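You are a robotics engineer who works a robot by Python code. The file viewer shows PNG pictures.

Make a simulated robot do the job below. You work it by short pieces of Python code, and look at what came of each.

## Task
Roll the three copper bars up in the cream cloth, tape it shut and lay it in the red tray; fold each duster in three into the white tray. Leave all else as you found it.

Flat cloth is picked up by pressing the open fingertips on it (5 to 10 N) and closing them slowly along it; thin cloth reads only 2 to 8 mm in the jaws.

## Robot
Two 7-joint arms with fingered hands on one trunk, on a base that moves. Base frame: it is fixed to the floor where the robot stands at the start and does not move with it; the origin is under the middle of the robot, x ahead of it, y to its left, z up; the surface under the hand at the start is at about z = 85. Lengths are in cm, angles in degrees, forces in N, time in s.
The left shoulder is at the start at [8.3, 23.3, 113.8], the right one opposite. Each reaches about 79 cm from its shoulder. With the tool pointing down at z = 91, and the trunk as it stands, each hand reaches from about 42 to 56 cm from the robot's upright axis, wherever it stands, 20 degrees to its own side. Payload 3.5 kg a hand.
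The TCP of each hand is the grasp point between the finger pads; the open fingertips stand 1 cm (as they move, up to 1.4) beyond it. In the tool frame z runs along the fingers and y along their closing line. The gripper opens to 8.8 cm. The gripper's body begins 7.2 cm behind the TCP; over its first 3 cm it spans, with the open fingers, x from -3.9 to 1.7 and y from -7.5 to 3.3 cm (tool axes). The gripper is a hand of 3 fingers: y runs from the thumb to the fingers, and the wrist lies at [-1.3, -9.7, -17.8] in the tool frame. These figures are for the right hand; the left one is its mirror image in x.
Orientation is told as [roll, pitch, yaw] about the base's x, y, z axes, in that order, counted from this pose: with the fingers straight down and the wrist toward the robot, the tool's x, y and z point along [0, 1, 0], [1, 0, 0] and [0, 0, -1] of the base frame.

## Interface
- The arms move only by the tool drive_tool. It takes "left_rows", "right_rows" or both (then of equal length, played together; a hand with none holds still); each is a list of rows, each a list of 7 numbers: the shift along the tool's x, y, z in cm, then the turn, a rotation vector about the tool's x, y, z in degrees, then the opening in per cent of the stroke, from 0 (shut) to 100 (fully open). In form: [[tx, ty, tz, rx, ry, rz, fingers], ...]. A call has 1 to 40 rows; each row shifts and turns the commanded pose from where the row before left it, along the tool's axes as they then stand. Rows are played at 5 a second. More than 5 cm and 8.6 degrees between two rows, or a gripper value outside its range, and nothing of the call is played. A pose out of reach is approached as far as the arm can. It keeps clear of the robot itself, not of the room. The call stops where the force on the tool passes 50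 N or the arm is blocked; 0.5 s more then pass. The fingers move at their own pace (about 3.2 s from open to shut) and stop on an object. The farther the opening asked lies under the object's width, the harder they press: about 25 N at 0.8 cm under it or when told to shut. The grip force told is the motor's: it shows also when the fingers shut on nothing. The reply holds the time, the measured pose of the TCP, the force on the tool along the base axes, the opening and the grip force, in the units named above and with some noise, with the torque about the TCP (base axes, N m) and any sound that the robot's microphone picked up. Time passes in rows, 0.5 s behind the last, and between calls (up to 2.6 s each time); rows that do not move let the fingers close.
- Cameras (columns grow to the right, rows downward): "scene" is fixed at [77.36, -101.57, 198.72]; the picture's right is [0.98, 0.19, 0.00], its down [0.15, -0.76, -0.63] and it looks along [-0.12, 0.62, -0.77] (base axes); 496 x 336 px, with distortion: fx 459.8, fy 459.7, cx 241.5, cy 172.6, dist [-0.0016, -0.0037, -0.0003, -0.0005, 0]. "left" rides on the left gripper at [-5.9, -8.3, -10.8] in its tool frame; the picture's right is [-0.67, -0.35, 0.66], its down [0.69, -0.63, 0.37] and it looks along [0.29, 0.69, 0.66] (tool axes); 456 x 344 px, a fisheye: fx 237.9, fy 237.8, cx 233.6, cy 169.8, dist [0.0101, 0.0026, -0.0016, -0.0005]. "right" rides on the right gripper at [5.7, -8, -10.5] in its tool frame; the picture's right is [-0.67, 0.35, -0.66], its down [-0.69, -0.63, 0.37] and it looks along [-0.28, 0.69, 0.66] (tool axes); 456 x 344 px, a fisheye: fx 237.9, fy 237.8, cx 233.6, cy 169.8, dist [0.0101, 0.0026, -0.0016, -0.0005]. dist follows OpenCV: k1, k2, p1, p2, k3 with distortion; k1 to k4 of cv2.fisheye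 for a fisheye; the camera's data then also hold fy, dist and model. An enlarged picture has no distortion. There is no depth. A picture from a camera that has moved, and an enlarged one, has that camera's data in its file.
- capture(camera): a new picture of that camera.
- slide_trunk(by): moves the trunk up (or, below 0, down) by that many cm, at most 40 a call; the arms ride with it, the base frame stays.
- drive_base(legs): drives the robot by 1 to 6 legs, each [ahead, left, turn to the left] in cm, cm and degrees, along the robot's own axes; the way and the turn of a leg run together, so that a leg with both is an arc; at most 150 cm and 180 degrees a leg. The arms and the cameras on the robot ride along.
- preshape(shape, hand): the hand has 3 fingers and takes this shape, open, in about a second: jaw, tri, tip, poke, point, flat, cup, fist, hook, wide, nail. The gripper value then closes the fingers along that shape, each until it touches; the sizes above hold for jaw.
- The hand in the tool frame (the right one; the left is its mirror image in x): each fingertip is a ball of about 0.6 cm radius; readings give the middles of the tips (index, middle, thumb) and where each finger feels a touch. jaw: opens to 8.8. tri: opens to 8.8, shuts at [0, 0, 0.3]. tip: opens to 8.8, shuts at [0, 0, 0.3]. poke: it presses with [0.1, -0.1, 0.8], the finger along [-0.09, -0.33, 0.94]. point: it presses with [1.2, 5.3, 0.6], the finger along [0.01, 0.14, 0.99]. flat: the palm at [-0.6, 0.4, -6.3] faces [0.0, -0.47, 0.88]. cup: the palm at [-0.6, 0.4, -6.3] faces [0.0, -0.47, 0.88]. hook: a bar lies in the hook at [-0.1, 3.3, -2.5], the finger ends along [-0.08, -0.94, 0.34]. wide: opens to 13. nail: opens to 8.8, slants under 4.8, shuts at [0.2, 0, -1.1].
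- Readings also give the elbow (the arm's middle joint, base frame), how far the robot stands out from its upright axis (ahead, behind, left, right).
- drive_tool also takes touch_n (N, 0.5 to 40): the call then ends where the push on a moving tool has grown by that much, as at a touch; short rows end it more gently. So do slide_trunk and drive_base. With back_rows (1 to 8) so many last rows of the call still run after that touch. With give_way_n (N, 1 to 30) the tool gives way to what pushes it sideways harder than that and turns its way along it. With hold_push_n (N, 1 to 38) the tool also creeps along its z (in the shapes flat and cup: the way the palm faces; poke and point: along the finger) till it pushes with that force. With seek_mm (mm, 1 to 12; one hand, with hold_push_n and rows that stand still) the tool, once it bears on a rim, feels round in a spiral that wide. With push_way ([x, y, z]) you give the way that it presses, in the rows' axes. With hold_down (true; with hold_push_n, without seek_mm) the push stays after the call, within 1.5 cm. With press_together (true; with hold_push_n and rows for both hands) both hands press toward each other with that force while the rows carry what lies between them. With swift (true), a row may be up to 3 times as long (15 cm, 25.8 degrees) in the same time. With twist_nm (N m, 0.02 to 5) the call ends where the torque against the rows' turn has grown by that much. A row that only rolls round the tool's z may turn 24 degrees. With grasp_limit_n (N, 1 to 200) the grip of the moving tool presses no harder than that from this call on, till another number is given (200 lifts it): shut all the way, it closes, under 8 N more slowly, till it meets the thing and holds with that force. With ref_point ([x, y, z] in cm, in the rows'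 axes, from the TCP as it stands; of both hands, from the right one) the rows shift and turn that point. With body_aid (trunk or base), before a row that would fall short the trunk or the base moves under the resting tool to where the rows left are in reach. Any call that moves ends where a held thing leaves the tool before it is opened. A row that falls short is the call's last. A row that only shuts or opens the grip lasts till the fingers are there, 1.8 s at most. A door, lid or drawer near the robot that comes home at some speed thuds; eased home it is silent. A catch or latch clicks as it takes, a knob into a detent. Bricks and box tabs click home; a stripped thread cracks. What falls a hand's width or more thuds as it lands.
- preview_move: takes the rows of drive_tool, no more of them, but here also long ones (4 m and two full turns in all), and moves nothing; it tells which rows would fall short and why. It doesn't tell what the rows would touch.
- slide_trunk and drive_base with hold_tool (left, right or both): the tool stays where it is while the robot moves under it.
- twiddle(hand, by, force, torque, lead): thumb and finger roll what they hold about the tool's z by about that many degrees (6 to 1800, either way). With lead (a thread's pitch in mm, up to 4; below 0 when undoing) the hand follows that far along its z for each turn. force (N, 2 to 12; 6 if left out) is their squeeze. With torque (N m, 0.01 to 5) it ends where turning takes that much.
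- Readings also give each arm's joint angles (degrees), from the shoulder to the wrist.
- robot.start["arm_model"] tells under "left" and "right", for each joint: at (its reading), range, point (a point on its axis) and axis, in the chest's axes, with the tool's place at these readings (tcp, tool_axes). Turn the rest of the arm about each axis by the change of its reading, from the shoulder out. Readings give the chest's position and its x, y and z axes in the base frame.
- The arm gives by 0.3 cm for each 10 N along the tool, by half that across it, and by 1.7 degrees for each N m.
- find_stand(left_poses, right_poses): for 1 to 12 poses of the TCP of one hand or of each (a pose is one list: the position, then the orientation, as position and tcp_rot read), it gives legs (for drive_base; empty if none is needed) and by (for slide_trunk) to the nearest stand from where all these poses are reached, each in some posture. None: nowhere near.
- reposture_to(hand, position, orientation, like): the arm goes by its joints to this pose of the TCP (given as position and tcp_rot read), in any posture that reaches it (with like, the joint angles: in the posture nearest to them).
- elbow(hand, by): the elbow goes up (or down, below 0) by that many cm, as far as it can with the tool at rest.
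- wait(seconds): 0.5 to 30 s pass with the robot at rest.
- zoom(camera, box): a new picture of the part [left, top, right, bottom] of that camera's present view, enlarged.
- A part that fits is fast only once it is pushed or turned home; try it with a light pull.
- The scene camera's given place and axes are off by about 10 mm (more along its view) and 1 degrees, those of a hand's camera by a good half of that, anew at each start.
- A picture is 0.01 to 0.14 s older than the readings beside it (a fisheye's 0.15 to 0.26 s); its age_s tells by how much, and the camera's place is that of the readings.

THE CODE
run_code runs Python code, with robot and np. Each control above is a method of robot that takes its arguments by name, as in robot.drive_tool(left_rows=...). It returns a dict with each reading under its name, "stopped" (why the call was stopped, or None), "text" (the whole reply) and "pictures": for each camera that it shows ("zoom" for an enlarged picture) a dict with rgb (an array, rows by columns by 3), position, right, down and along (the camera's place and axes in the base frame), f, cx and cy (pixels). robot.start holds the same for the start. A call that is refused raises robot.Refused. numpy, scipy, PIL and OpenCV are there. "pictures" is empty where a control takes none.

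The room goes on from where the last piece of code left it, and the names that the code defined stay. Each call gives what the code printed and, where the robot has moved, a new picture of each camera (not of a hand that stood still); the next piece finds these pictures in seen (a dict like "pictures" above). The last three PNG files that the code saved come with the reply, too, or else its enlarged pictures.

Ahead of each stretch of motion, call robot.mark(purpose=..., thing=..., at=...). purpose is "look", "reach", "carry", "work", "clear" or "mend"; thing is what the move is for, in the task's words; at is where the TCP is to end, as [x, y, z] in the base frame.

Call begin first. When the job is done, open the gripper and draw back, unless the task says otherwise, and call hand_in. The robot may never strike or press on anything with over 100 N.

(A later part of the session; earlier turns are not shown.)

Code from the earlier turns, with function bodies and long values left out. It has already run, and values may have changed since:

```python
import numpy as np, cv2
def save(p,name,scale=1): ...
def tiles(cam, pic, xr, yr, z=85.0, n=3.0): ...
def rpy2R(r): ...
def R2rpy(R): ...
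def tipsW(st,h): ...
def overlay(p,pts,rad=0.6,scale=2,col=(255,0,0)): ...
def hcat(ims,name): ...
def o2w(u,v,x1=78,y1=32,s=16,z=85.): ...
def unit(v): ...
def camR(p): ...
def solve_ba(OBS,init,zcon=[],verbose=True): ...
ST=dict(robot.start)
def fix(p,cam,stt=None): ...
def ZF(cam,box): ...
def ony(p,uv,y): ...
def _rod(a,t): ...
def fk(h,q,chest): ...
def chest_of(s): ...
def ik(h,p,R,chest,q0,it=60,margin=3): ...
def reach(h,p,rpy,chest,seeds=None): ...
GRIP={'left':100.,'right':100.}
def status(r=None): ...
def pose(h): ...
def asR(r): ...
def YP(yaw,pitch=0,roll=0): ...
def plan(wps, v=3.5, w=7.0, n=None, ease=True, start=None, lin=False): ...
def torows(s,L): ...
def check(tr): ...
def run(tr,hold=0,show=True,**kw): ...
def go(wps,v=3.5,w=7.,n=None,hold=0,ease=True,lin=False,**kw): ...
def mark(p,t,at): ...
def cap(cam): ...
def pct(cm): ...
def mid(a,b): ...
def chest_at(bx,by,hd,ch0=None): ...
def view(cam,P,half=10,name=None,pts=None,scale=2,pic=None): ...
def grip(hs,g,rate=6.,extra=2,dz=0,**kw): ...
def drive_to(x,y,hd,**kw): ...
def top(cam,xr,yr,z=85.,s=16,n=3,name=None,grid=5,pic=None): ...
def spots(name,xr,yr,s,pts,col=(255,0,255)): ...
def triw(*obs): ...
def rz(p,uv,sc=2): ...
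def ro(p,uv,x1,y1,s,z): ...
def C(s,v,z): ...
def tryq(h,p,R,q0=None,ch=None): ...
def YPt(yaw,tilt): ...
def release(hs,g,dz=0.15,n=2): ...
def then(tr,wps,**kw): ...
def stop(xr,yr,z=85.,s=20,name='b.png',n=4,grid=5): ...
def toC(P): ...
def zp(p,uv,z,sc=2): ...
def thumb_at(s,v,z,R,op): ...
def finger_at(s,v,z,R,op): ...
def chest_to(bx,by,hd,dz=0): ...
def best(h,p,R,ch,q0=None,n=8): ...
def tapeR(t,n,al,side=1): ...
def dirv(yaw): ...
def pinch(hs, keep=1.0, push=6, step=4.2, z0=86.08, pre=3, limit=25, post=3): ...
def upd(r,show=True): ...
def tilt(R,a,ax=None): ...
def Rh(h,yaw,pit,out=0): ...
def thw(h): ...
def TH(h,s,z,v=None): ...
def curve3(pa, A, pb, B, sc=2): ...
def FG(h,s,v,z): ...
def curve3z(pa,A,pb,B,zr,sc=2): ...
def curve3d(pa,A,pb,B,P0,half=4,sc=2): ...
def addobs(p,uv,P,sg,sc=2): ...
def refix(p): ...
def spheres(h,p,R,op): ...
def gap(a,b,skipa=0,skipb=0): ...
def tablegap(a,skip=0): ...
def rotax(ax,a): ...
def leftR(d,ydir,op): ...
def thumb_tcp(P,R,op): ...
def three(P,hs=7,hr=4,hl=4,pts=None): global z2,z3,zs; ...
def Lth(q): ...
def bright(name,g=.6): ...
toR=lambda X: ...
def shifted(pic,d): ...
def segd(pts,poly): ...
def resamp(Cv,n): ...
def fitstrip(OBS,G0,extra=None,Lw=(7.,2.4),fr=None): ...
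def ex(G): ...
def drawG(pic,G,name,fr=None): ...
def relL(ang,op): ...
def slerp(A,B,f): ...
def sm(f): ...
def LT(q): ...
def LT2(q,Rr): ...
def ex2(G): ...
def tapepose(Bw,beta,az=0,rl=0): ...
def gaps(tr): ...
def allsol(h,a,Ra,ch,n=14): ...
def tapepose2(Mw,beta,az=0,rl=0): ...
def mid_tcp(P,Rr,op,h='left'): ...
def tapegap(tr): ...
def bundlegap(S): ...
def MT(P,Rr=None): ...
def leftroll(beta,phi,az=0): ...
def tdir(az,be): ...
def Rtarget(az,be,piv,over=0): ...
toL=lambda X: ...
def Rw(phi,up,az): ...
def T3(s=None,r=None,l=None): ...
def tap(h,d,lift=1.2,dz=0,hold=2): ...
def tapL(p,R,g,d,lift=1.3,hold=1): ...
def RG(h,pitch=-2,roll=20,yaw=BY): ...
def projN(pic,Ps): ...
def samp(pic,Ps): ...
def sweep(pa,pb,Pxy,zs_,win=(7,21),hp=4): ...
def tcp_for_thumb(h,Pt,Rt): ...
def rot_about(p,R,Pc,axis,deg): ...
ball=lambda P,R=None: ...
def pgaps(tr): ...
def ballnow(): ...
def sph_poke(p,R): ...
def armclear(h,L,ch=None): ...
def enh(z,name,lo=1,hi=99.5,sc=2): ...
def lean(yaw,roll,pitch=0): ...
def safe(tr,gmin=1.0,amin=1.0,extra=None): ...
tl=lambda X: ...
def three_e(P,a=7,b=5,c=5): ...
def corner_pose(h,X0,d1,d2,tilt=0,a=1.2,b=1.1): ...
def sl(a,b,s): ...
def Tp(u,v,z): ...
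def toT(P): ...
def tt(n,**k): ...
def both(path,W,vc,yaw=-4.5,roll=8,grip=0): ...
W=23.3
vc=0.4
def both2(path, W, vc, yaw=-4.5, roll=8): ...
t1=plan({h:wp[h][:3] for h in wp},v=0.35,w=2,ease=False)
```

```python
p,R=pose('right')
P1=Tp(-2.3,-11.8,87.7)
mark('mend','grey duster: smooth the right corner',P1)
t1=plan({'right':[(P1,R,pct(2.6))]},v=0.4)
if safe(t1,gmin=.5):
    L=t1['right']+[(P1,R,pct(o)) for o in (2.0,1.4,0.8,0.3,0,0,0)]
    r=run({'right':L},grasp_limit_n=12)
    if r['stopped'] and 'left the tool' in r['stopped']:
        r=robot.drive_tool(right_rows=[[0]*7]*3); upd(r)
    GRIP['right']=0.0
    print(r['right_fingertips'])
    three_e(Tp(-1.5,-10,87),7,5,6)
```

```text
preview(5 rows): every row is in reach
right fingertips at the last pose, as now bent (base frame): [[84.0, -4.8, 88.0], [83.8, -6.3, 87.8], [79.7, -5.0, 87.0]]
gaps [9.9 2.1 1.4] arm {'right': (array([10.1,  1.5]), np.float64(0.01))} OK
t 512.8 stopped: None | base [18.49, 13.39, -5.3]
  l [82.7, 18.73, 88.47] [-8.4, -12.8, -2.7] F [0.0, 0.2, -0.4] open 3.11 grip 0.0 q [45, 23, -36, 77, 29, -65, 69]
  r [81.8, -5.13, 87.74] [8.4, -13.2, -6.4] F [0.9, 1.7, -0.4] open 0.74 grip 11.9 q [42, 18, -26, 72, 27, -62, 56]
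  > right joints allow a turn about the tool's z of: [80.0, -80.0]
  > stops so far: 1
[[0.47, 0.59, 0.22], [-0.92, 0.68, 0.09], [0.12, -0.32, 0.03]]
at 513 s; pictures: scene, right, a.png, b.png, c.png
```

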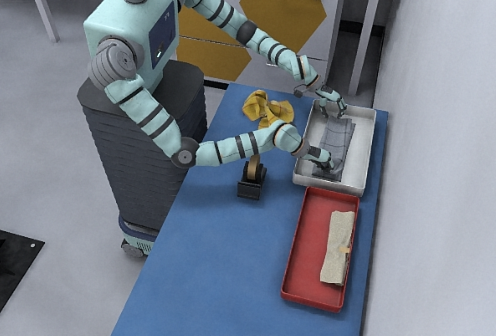

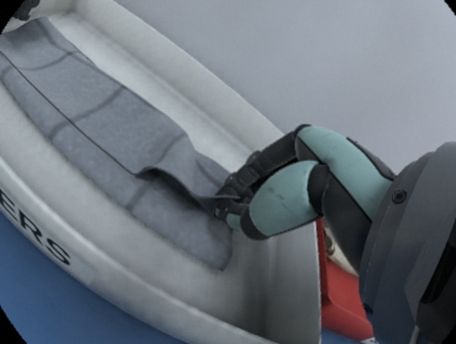

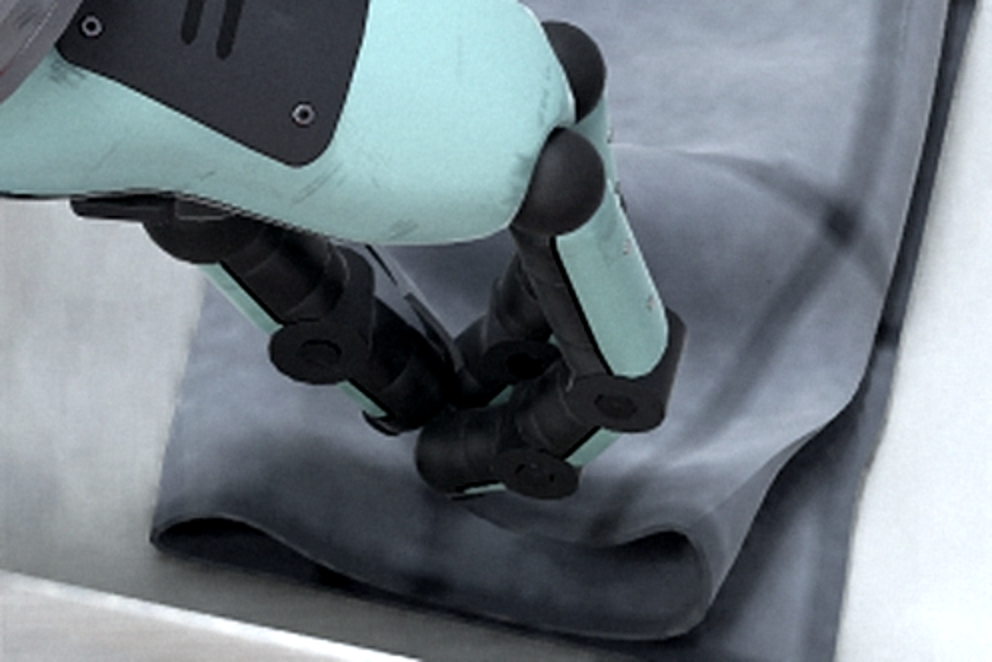

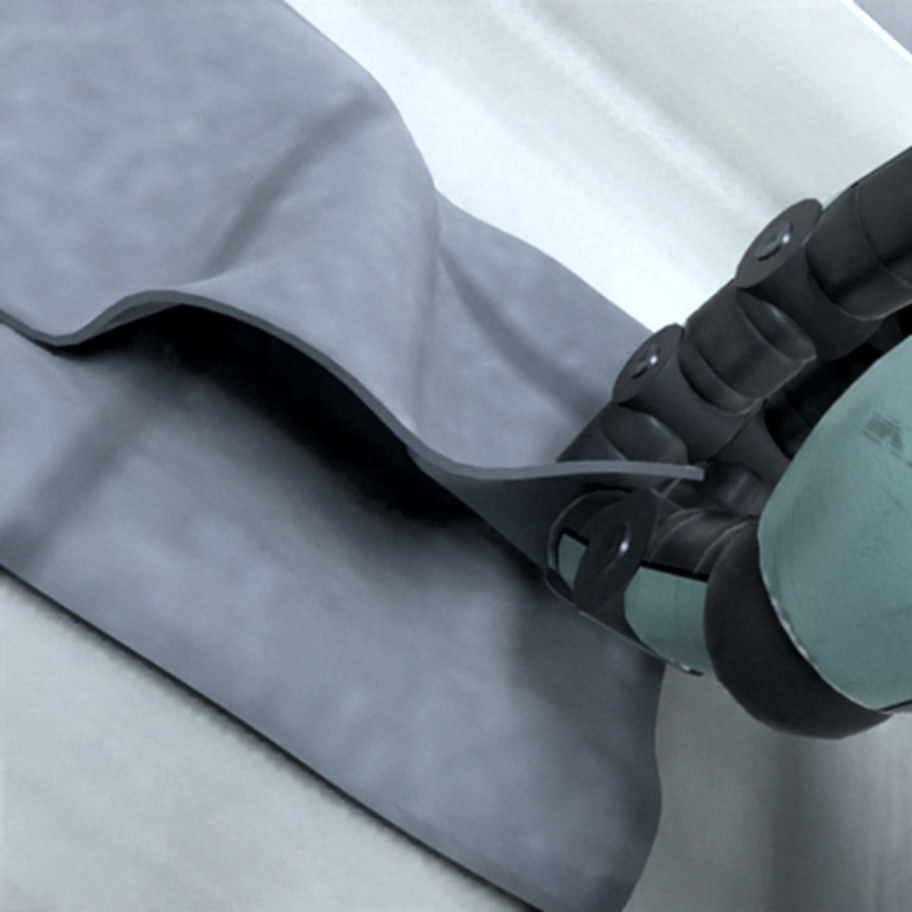

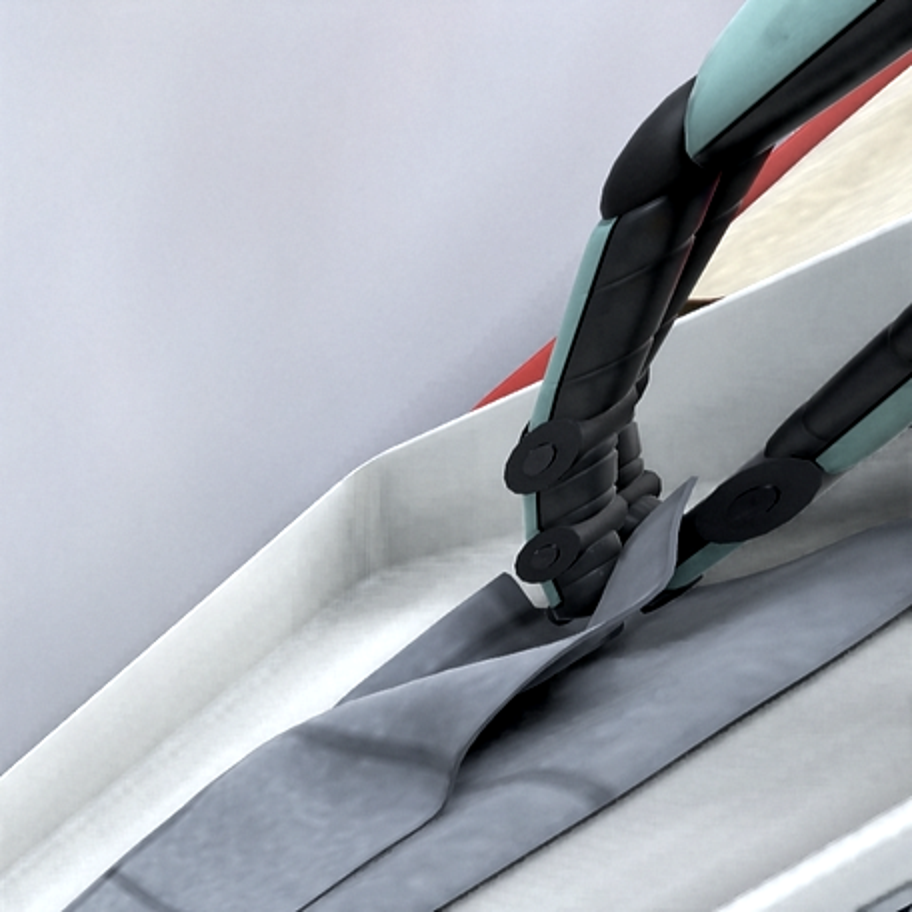

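```python
p,R=pose('right')
P2=Tp(-3.2,-13.2,87.7)
mark('mend','grey duster: smooth the right corner',P2)
t1=plan({'right':[(P2,R,0)]},v=0.4)
L=t1['right']+[(Tp(-3.2-1.6*s,-13.2,87.7+0.8*s),R,pct(3.0*s)) for s in np.linspace(0,1,7)[1:]]
if safe({'right':L},gmin=.5):
    r=run({'right':L},hold=1)
    three_e(Tp(-1.5,-10,87),9,7,7)
```

```text
preview(12 rows): every row is in reach
right fingertips at the last pose, as now bent (base frame): [[79.9, -5.9, 88.5], [79.7, -7.3, 88.4], [78.9, -6.3, 88.4]]
gaps [10.5  2.1  1.7] arm {'right': (array([8.8, 1.4]), np.float64(0.01))} OK
t 515.9 stopped: None | base [18.49, 13.39, -5.3]
  l [82.71, 18.72, 88.47] [-8.4, -12.8, -2.7] F [-0.4, -1.3, -0.6] open 3.11 grip 0.1 q [45, 23, -36, 77, 29, -65, 69]
  r [79.13, -6.41, 88.52] [8.3, -13.2, -6.4] F [1.4, -0.9, -0.4] open 2.73 grip 0.0 q [37, 20, -24, 82, 29, -67, 57]
  > right joints allow a turn about the tool's z of: [100.0, -100.0]
  > stops so far: 1
at 516 s; pictures: scene, right, a.png, b.png, c.png
```

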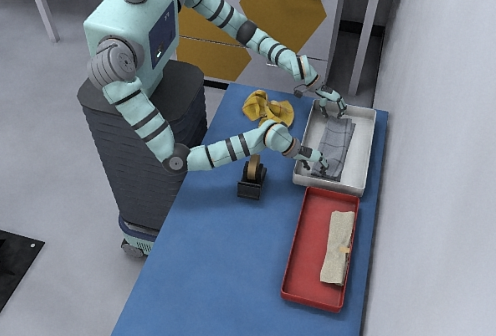

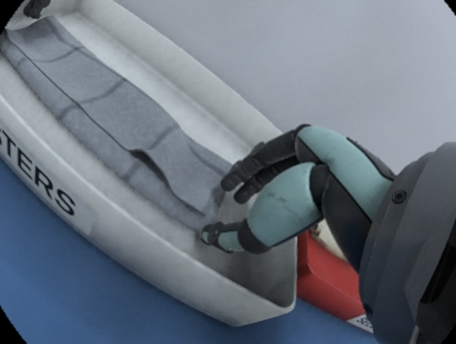

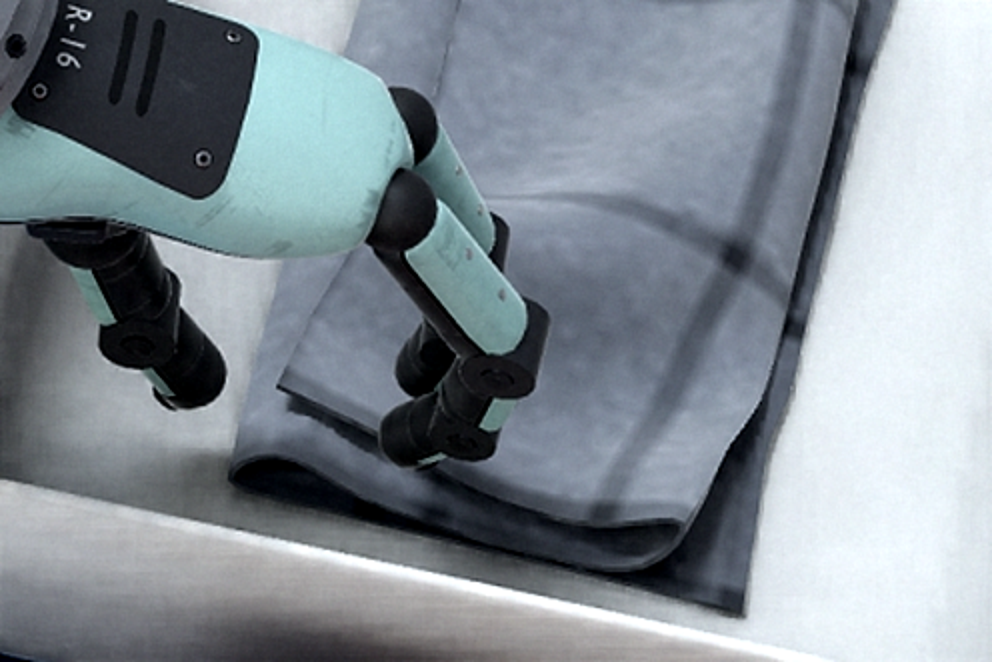

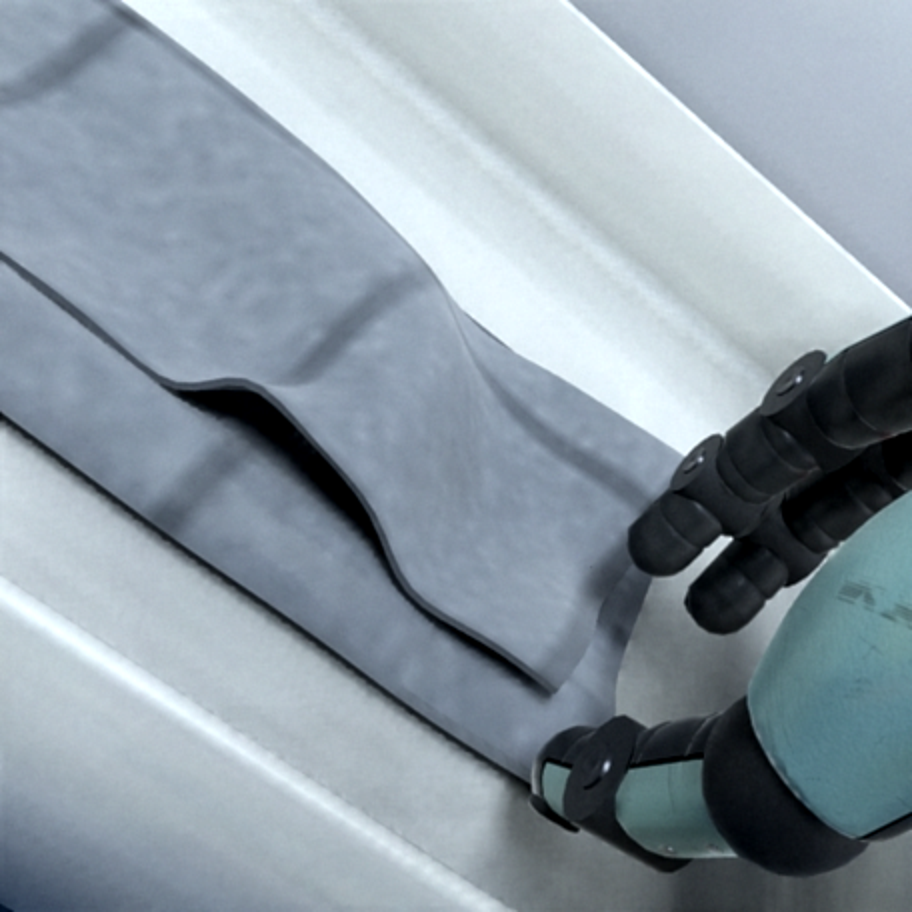

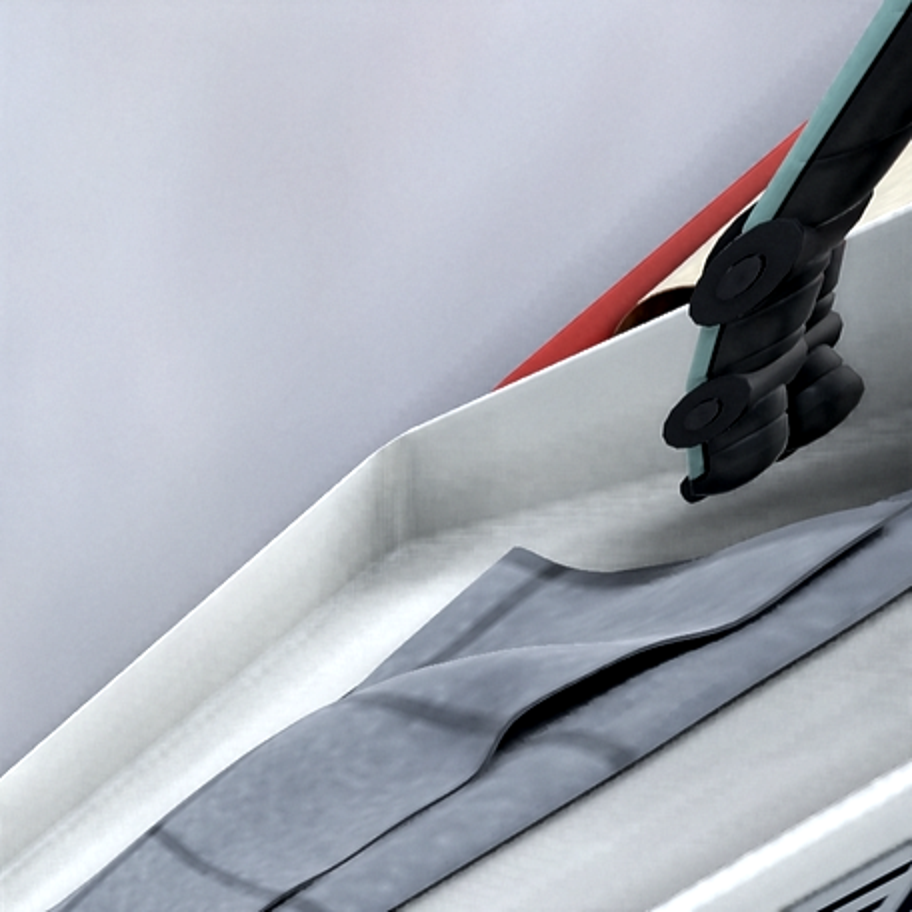

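```python
def relW(xr,yr,z,base=None):
    bx,by,hd=base if base is not None else ST['robot x, y, heading']
    a=np.radians(hd); return np.array([bx+xr*np.cos(a)-yr*np.sin(a),by+xr*np.sin(a)+yr*np.cos(a),z])
print(ST['robot x, y, heading'])
p,R=pose('right'); pl,Rl=pose('left')
PR=relW(52.5,-2.5,101); PL=relW(55,21,106)
wr=[(p+[-0.3,0.2,4.5],R,pct(3.2)),(PR,lean(-5.3,6,-18),pct(4.0))]
wl=[(pl+[-0.5,0,4.5],Rl,pct(3.2)),(PL,lean(-5.3,-8,-10),pct(2.8))]
tr=plan({'right':wr,'left':wl},v=2.2,w=4)
mark('clear','grey duster',PR)
if safe(tr,gmin=.5):
    r=run(tr)
    if not r['stopped']:
        mark('reach','yellow duster',[57.3,6.3,101])
        r=drive_to(5.0,12.8,-4.3)
        three_e(np.array([60,12,86.5]),16,12,12)
```

```text
[18.49, 13.39, -5.3]
preview(12 rows): every row is in reach
left fingertips at the last pose, as now bent (base frame): [[77.3, 28.6, 106.2], [77.4, 30.0, 106.0], [73.2, 29.4, 105.5]]
right fingertips at the last pose, as now bent (base frame): [[72.8, 6.4, 101.3], [72.7, 5.0, 101.2], [68.8, 6.4, 100.1]]
gaps [11.   3.   3.1] arm {'right': (array([7.2, 2.6]), np.float64(0.02)), 'left': (array([11.6,  9.1]), np.float64(0.01))} OK
t 519.3 stopped: None | base [18.49, 13.39, -5.3]
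  l [75.19, 29.3, 106.03] [-8.2, -10.0, -3.8] F [-1.4, 1.0, 0.8] open 2.86 grip 0.1 q [42, 42, -16, 112, 67, -105, 76]
  r [70.65, 6.16, 100.95] [6.1, -17.6, -7.1] F [-0.9, 0.1, -0.3] open 3.78 grip 0.2 q [43, 12, -34, 109, 31, -110, 86]
  > left joints allow a turn about the tool's z of: [150.0, -50.0]
  > right joints allow a turn about the tool's z of: [40.0, -310.0]
  > stops so far: 1
t 521.2 stopped: None | base [5.14, 12.57, -4.1]
  l [61.27, 29.75, 106.02] [-8.1, -10.0, -2.7] F [-0.4, -0.4, -0.5] open 2.86 grip 0.0 q [42, 42, -16, 112, 67, -105, 76]
  r [57.17, 6.5, 100.95] [6.1, -17.6, -6.0] F [0.4, 1.2, -1.4] open 3.78 grip 0.1 q [43, 12, -34, 109, 31, -110, 86]
  > stops so far: 1
at 521 s; pictures: scene, right, left, a.png, b.png, c.png
```

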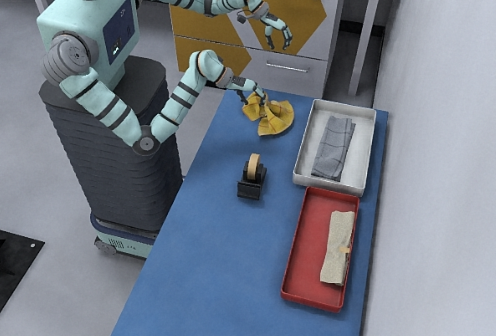

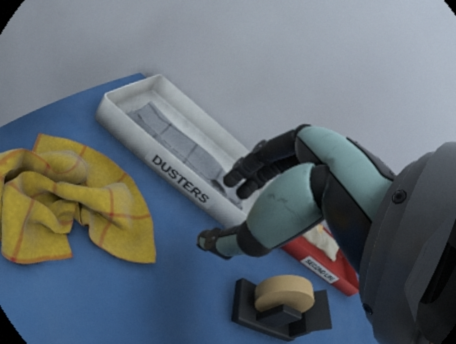

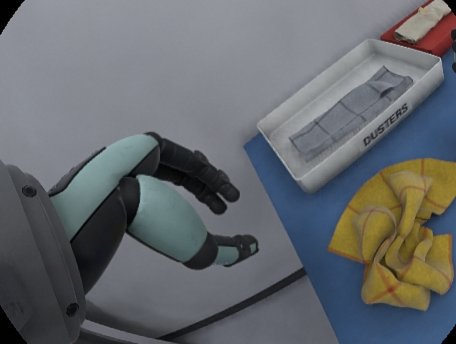

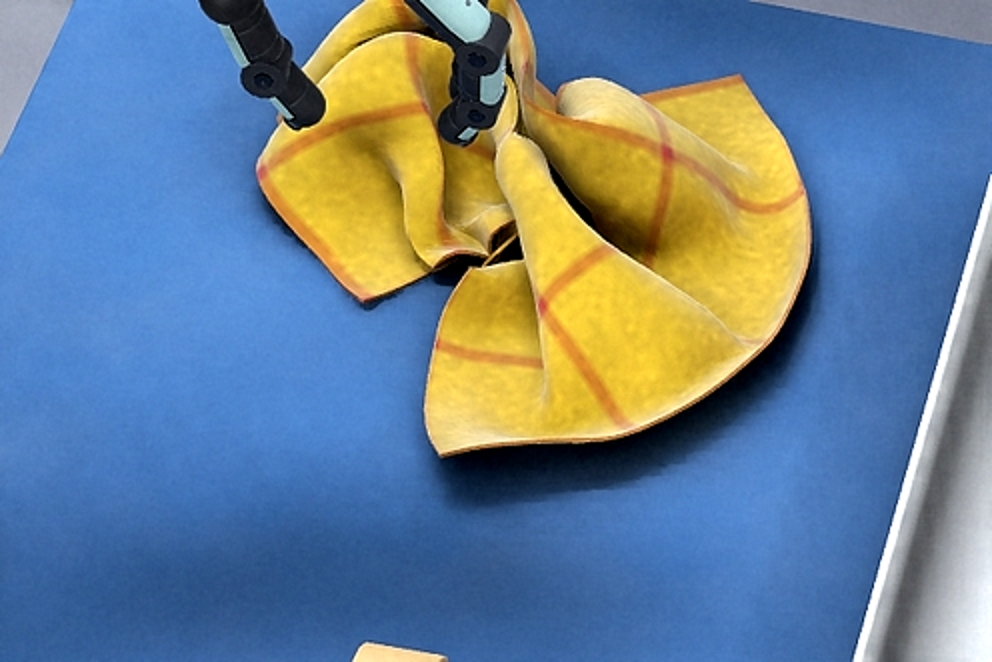

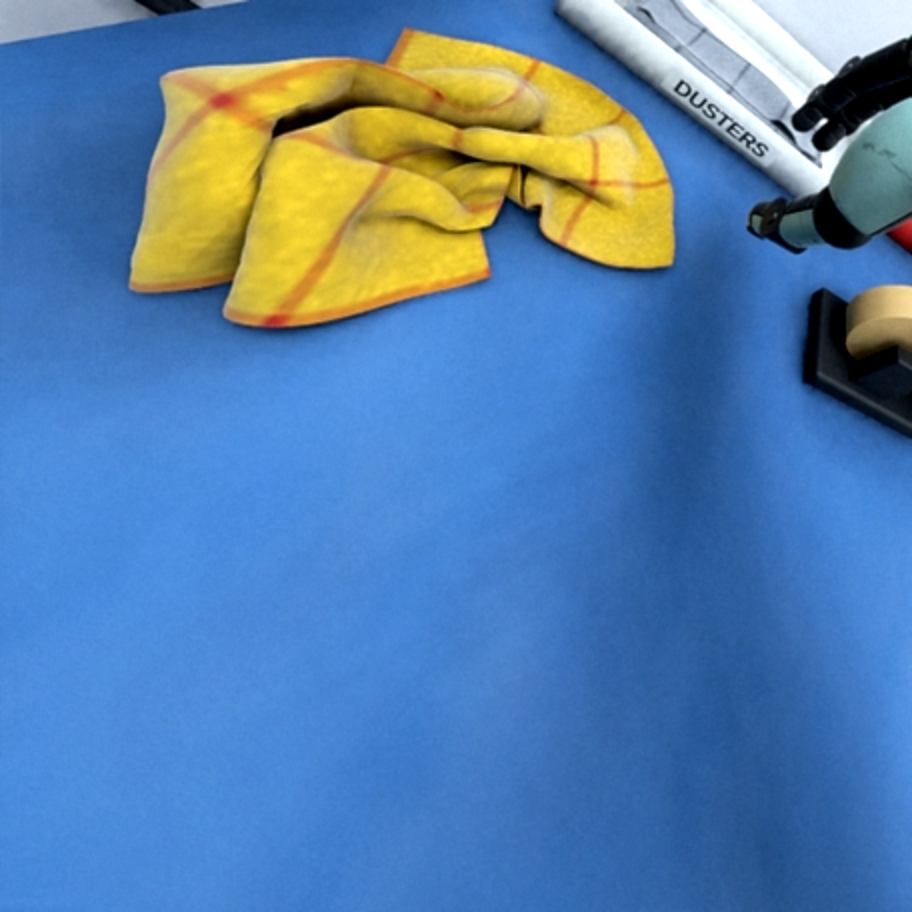

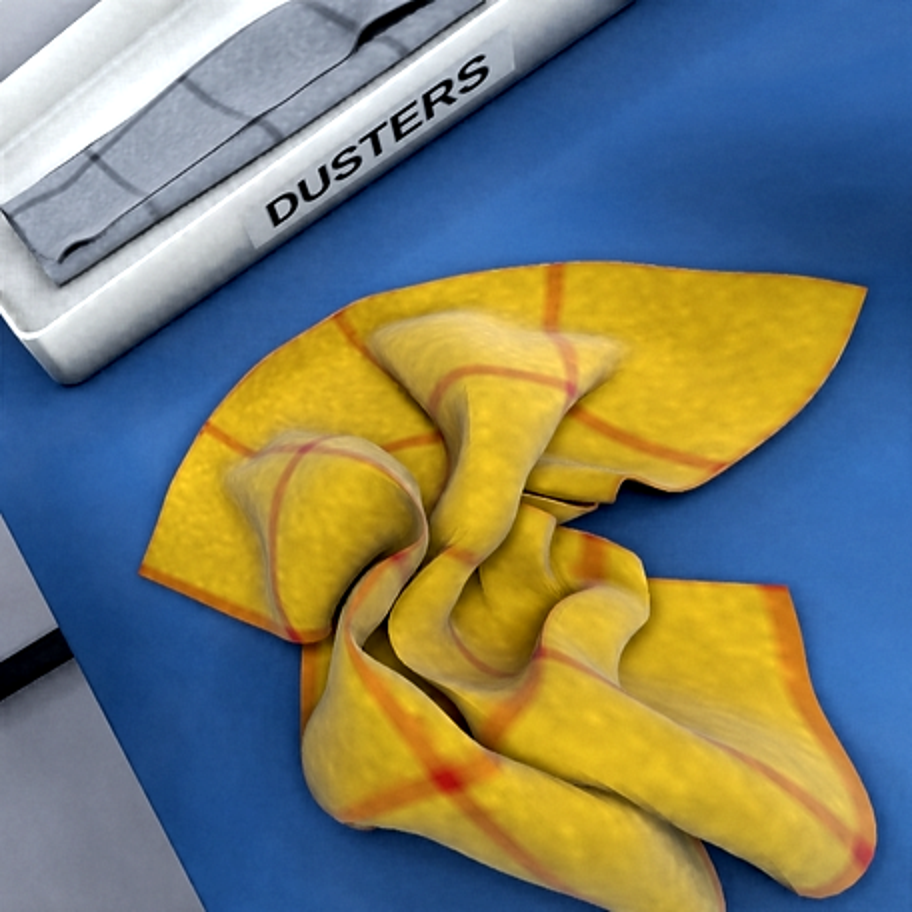

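```python
def t3(n,**k):
    X,e=T3(**k); print(n,np.round(X,2),np.round(e,2)); return X
A=t3('A',s=(441,457),r=(673,265),l=(867,288))
A2=t3('A rl',r=(673,265),l=(867,288))
Ad2=t3('d2 line',s=(437,345),r=(562,247),l=(724,466))
Ad1=t3('d1 line',s=(627,433),r=(668,182),l=(557,263))
Ag=t3('g',s=(542,308),r=(594,184),l=(571,388))
Bc=t3('B',s=(741,75),r=(405,28),l=(140,574))
Dc=t3('D',s=(364,303),r=(490,275),l=(789,585))
print(np.linalg.norm(A-Ad2),np.linalg.norm(A-Ad1))
zs=view('scene',A,5,'a.png'); z3=view('right',A,4,'b.png'); z2=view('left',A,4,'c.png')
stop((72,98),(-14,28),z=86.5,s=22,name='a.png');
```

```text
A [59.31  5.51 87.09] [0.07 0.09 0.1 ]
A rl [59.48  5.37 86.8 ] [0.06 0.06]
d2 line [58.02 11.63 85.82] [0.04 0.1  0.08]
d1 line [65.07  8.23 86.71] [0.26 0.03 0.25]
g [61.38 12.4  87.43] [0.06 0.09 0.11]
B [65.88 27.28 85.2 ] [0.04 0.09 0.06]
D [55.29 13.56 85.46] [0.08 0.05 0.03]
6.382778796273219 6.375818656937182
at 521 s; pictures: b.png, c.png, a.png
```

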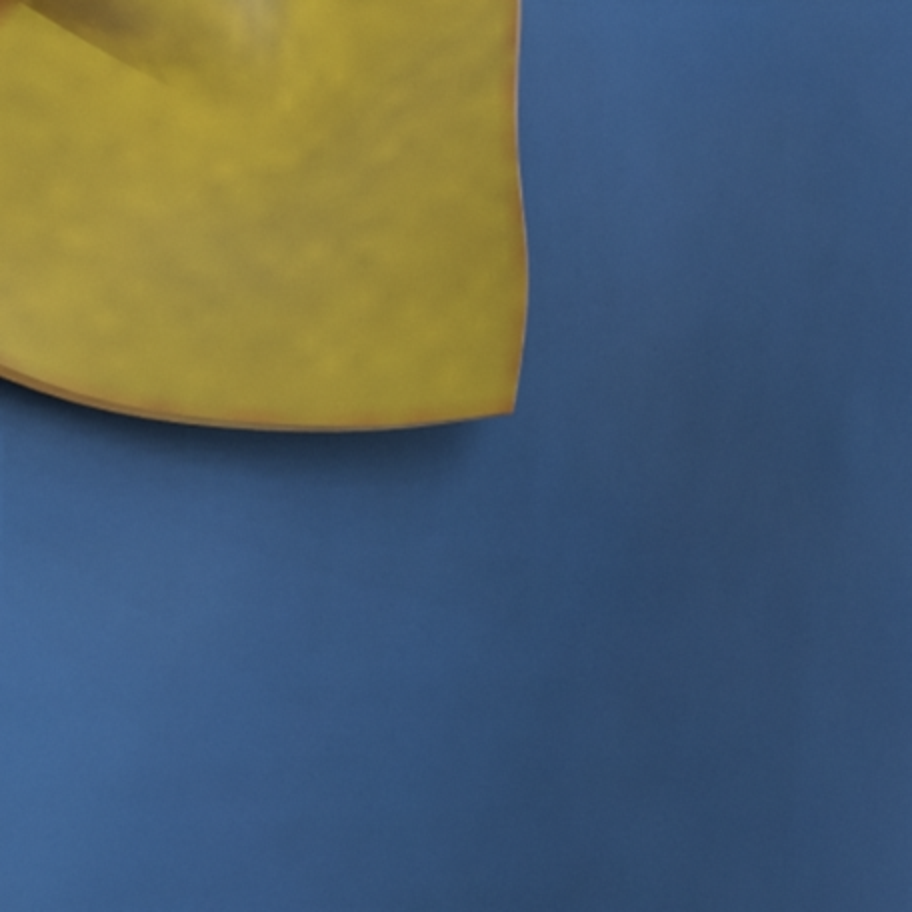

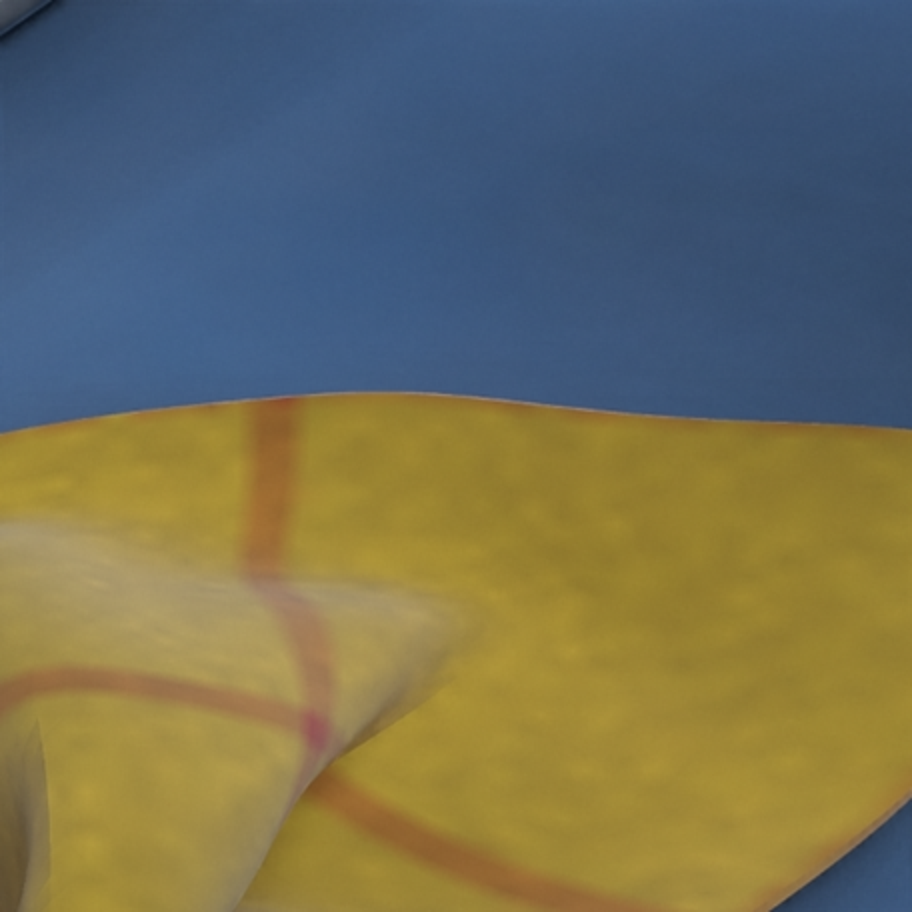

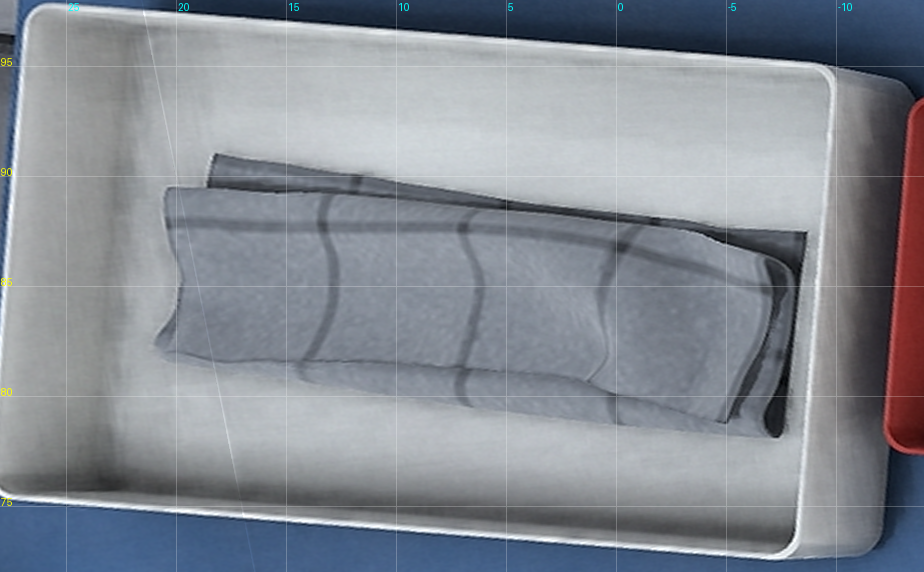

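```python
A=np.array([59.36,5.46,87.0])
yaw=24; d1=np.array([np.cos(np.radians(yaw)),np.sin(np.radians(yaw)),0]); d2=np.array([-d1[1],d1[0],0])
RA=lean(yaw,3,-24)
def tth(P,R,op): return np.array(P,float)-R@np.array([0,-(0.7+op*4.3/8.8),0.3-0.2*op/8.8])
print(thumb_tcp(A,RA,3.0),tth(A,RA,3.0))
H=A+1.15*d2
def at(f,z): q=H+f*d1; q[2]=z; return q
wr=[(tth(at(-1.6,90.5),RA,3.2),RA,pct(3.2)),(tth(at(-1.3,86.5),RA,3.0),RA,pct(3.0))]
t1=plan({'right':wr},v=1.6,w=5)
L=t1['right']+[(tth(at(f,z),RA,3.0),RA,pct(3.0)) for f,z in [(-1.1,86.1),(-.7,85.95),(-.3,85.9),(0.1,85.9),(0.35,85.9)]]
mark('reach','yellow duster corner',L[-1][0])
if safe({'right':L},gmin=.1):
    r=run({'right':L})
    print(np.round(tipsW(ST,'right'),2))
    three_e(A+[0,1,-.5],7,5,6)
```

```text
[61.    6.13 88.06] [61.1   6.17 88.09]
preview(15 rows): every row is in reach
right fingertips at the last pose, as now bent (base frame): [[63.1, 8.8, 87.7], [63.7, 7.5, 87.6], [58.9, 6.5, 85.7]]
gaps [12.1 19.8  0.3] arm {'right': (array([8.5, 7.5]), np.float64(0.01))} OK
t 524.5 stopped: None | base [5.17, 12.57, -4.1]
  l [61.33, 29.72, 106.01] [-8.1, -10.0, -2.7] F [1.4, -1.3, -0.5] open 2.86 grip 0.0 q [42, 42, -16, 112, 67, -105, 76]
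  r [61.01, 7.41, 86.98] [3.4, -24.0, 22.7] F [2.3, 0.5, 0.2] open 3.0 grip 0.1 q [41, 26, -50, 88, 20, -44, 57]
  > right_touch: [-, -, [0.28, -2.47, 0.97]]
  > right joints allow a turn about the tool's z of: [60.0, -140.0]
  > stops so far: 1
[[62.7   8.69 87.53]
 [63.35  7.41 87.65]
 [59.23  6.65 85.81]]
at 524 s; pictures: scene, right, a.png, b.png, c.png
```

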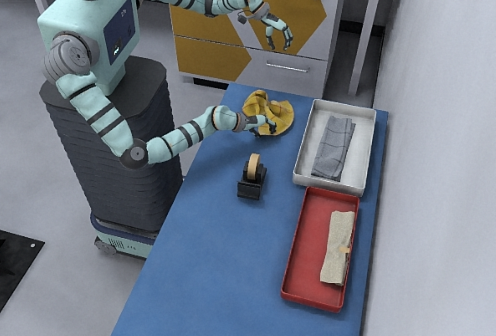

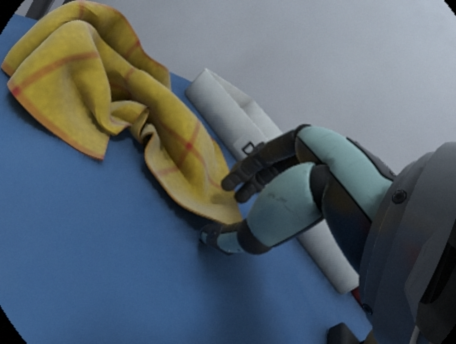

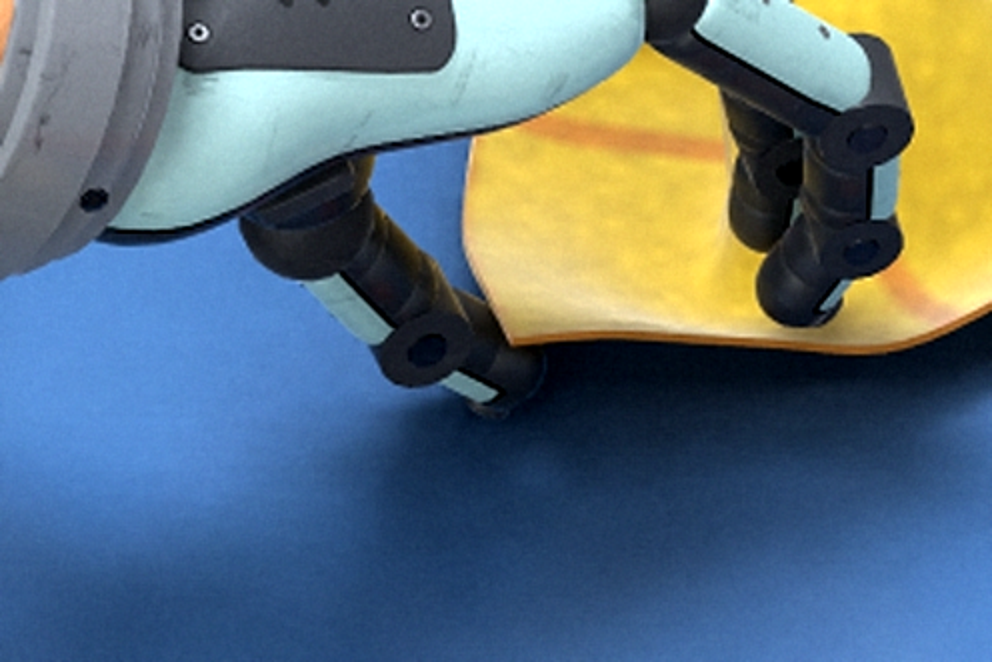

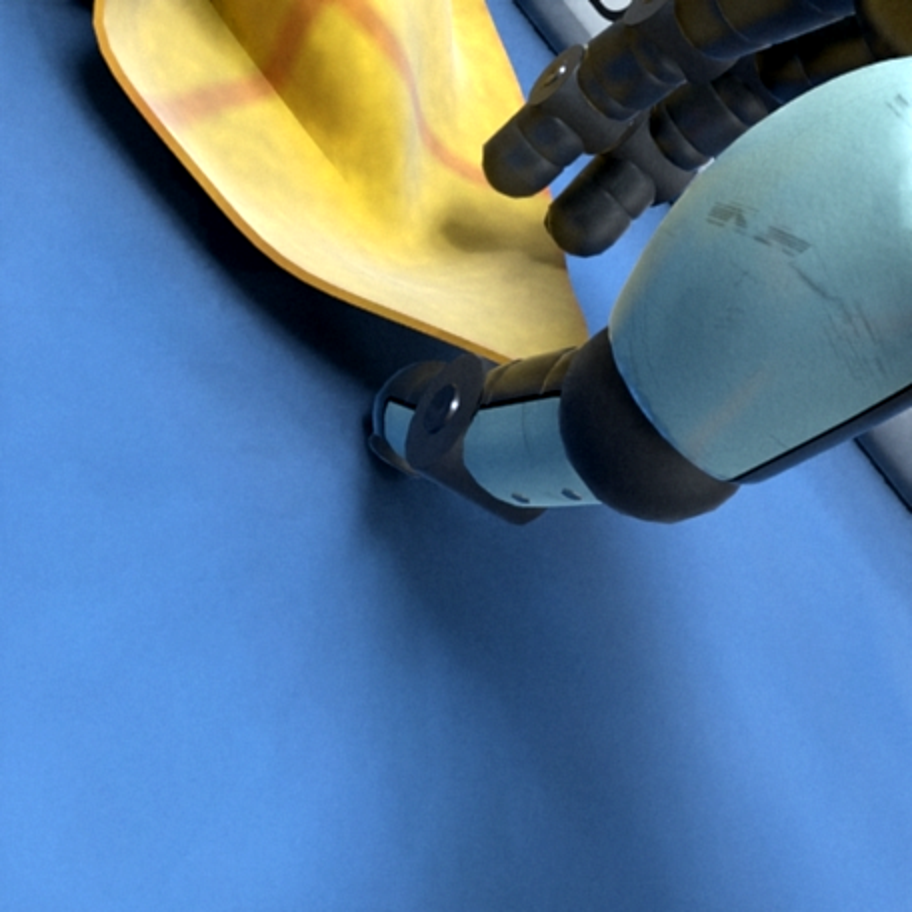

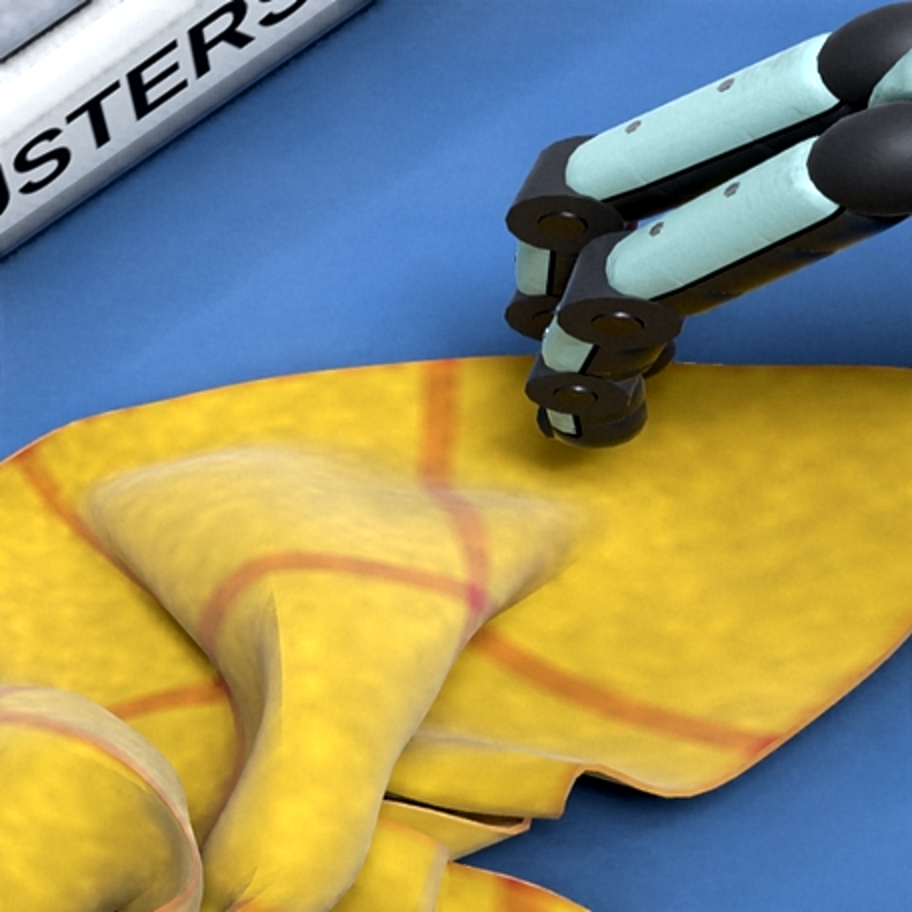

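```python
L=[(tth(at(f,z),RA,o),RA,pct(o)) for f,z,o in [(0.5,86.0,2.5),(0.65,86.15,2.0),(0.75,86.25,1.5),(0.8,86.35,1.0),(0.8,86.4,0.5),(0.8,86.4,0),(0.8,86.4,0),(0.8,86.4,0),(0.8,86.4,0)]]
mark('reach','yellow duster corner',L[-1][0])
r=run({'right':L},grasp_limit_n=12)
if r['stopped'] and 'left the tool' in r['stopped']:
    r=robot.drive_tool(right_rows=[[0]*7]*3); upd(r)
GRIP['right']=0.0
print(r['right_fingertips'])
three_e(A+[0,1,-.5],7,5,6)
```

```text
t 526.6 stopped: None | base [5.17, 12.57, -4.1]
  l [61.31, 29.71, 106.03] [-8.1, -10.0, -2.7] F [-0.3, -0.4, 1.4] open 2.86 grip 0.0 q [42, 42, -16, 112, 67, -105, 76]
  r [60.1, 7.0, 87.0] [3.4, -24.1, 22.6] F [2.9, 0.8, -0.2] open 0.0 grip 11.4 q [40, 27, -50, 90, 20, -45, 57]
  > right joints allow a turn about the tool's z of: [60.0, -230.0]
  > stops so far: 1
[[0.55, 0.25, 0.34], [-1.05, 0.05, 0.35], [-0.02, -0.57, 0.43]]
at 527 s; pictures: scene, right, a.png, b.png, c.png
```

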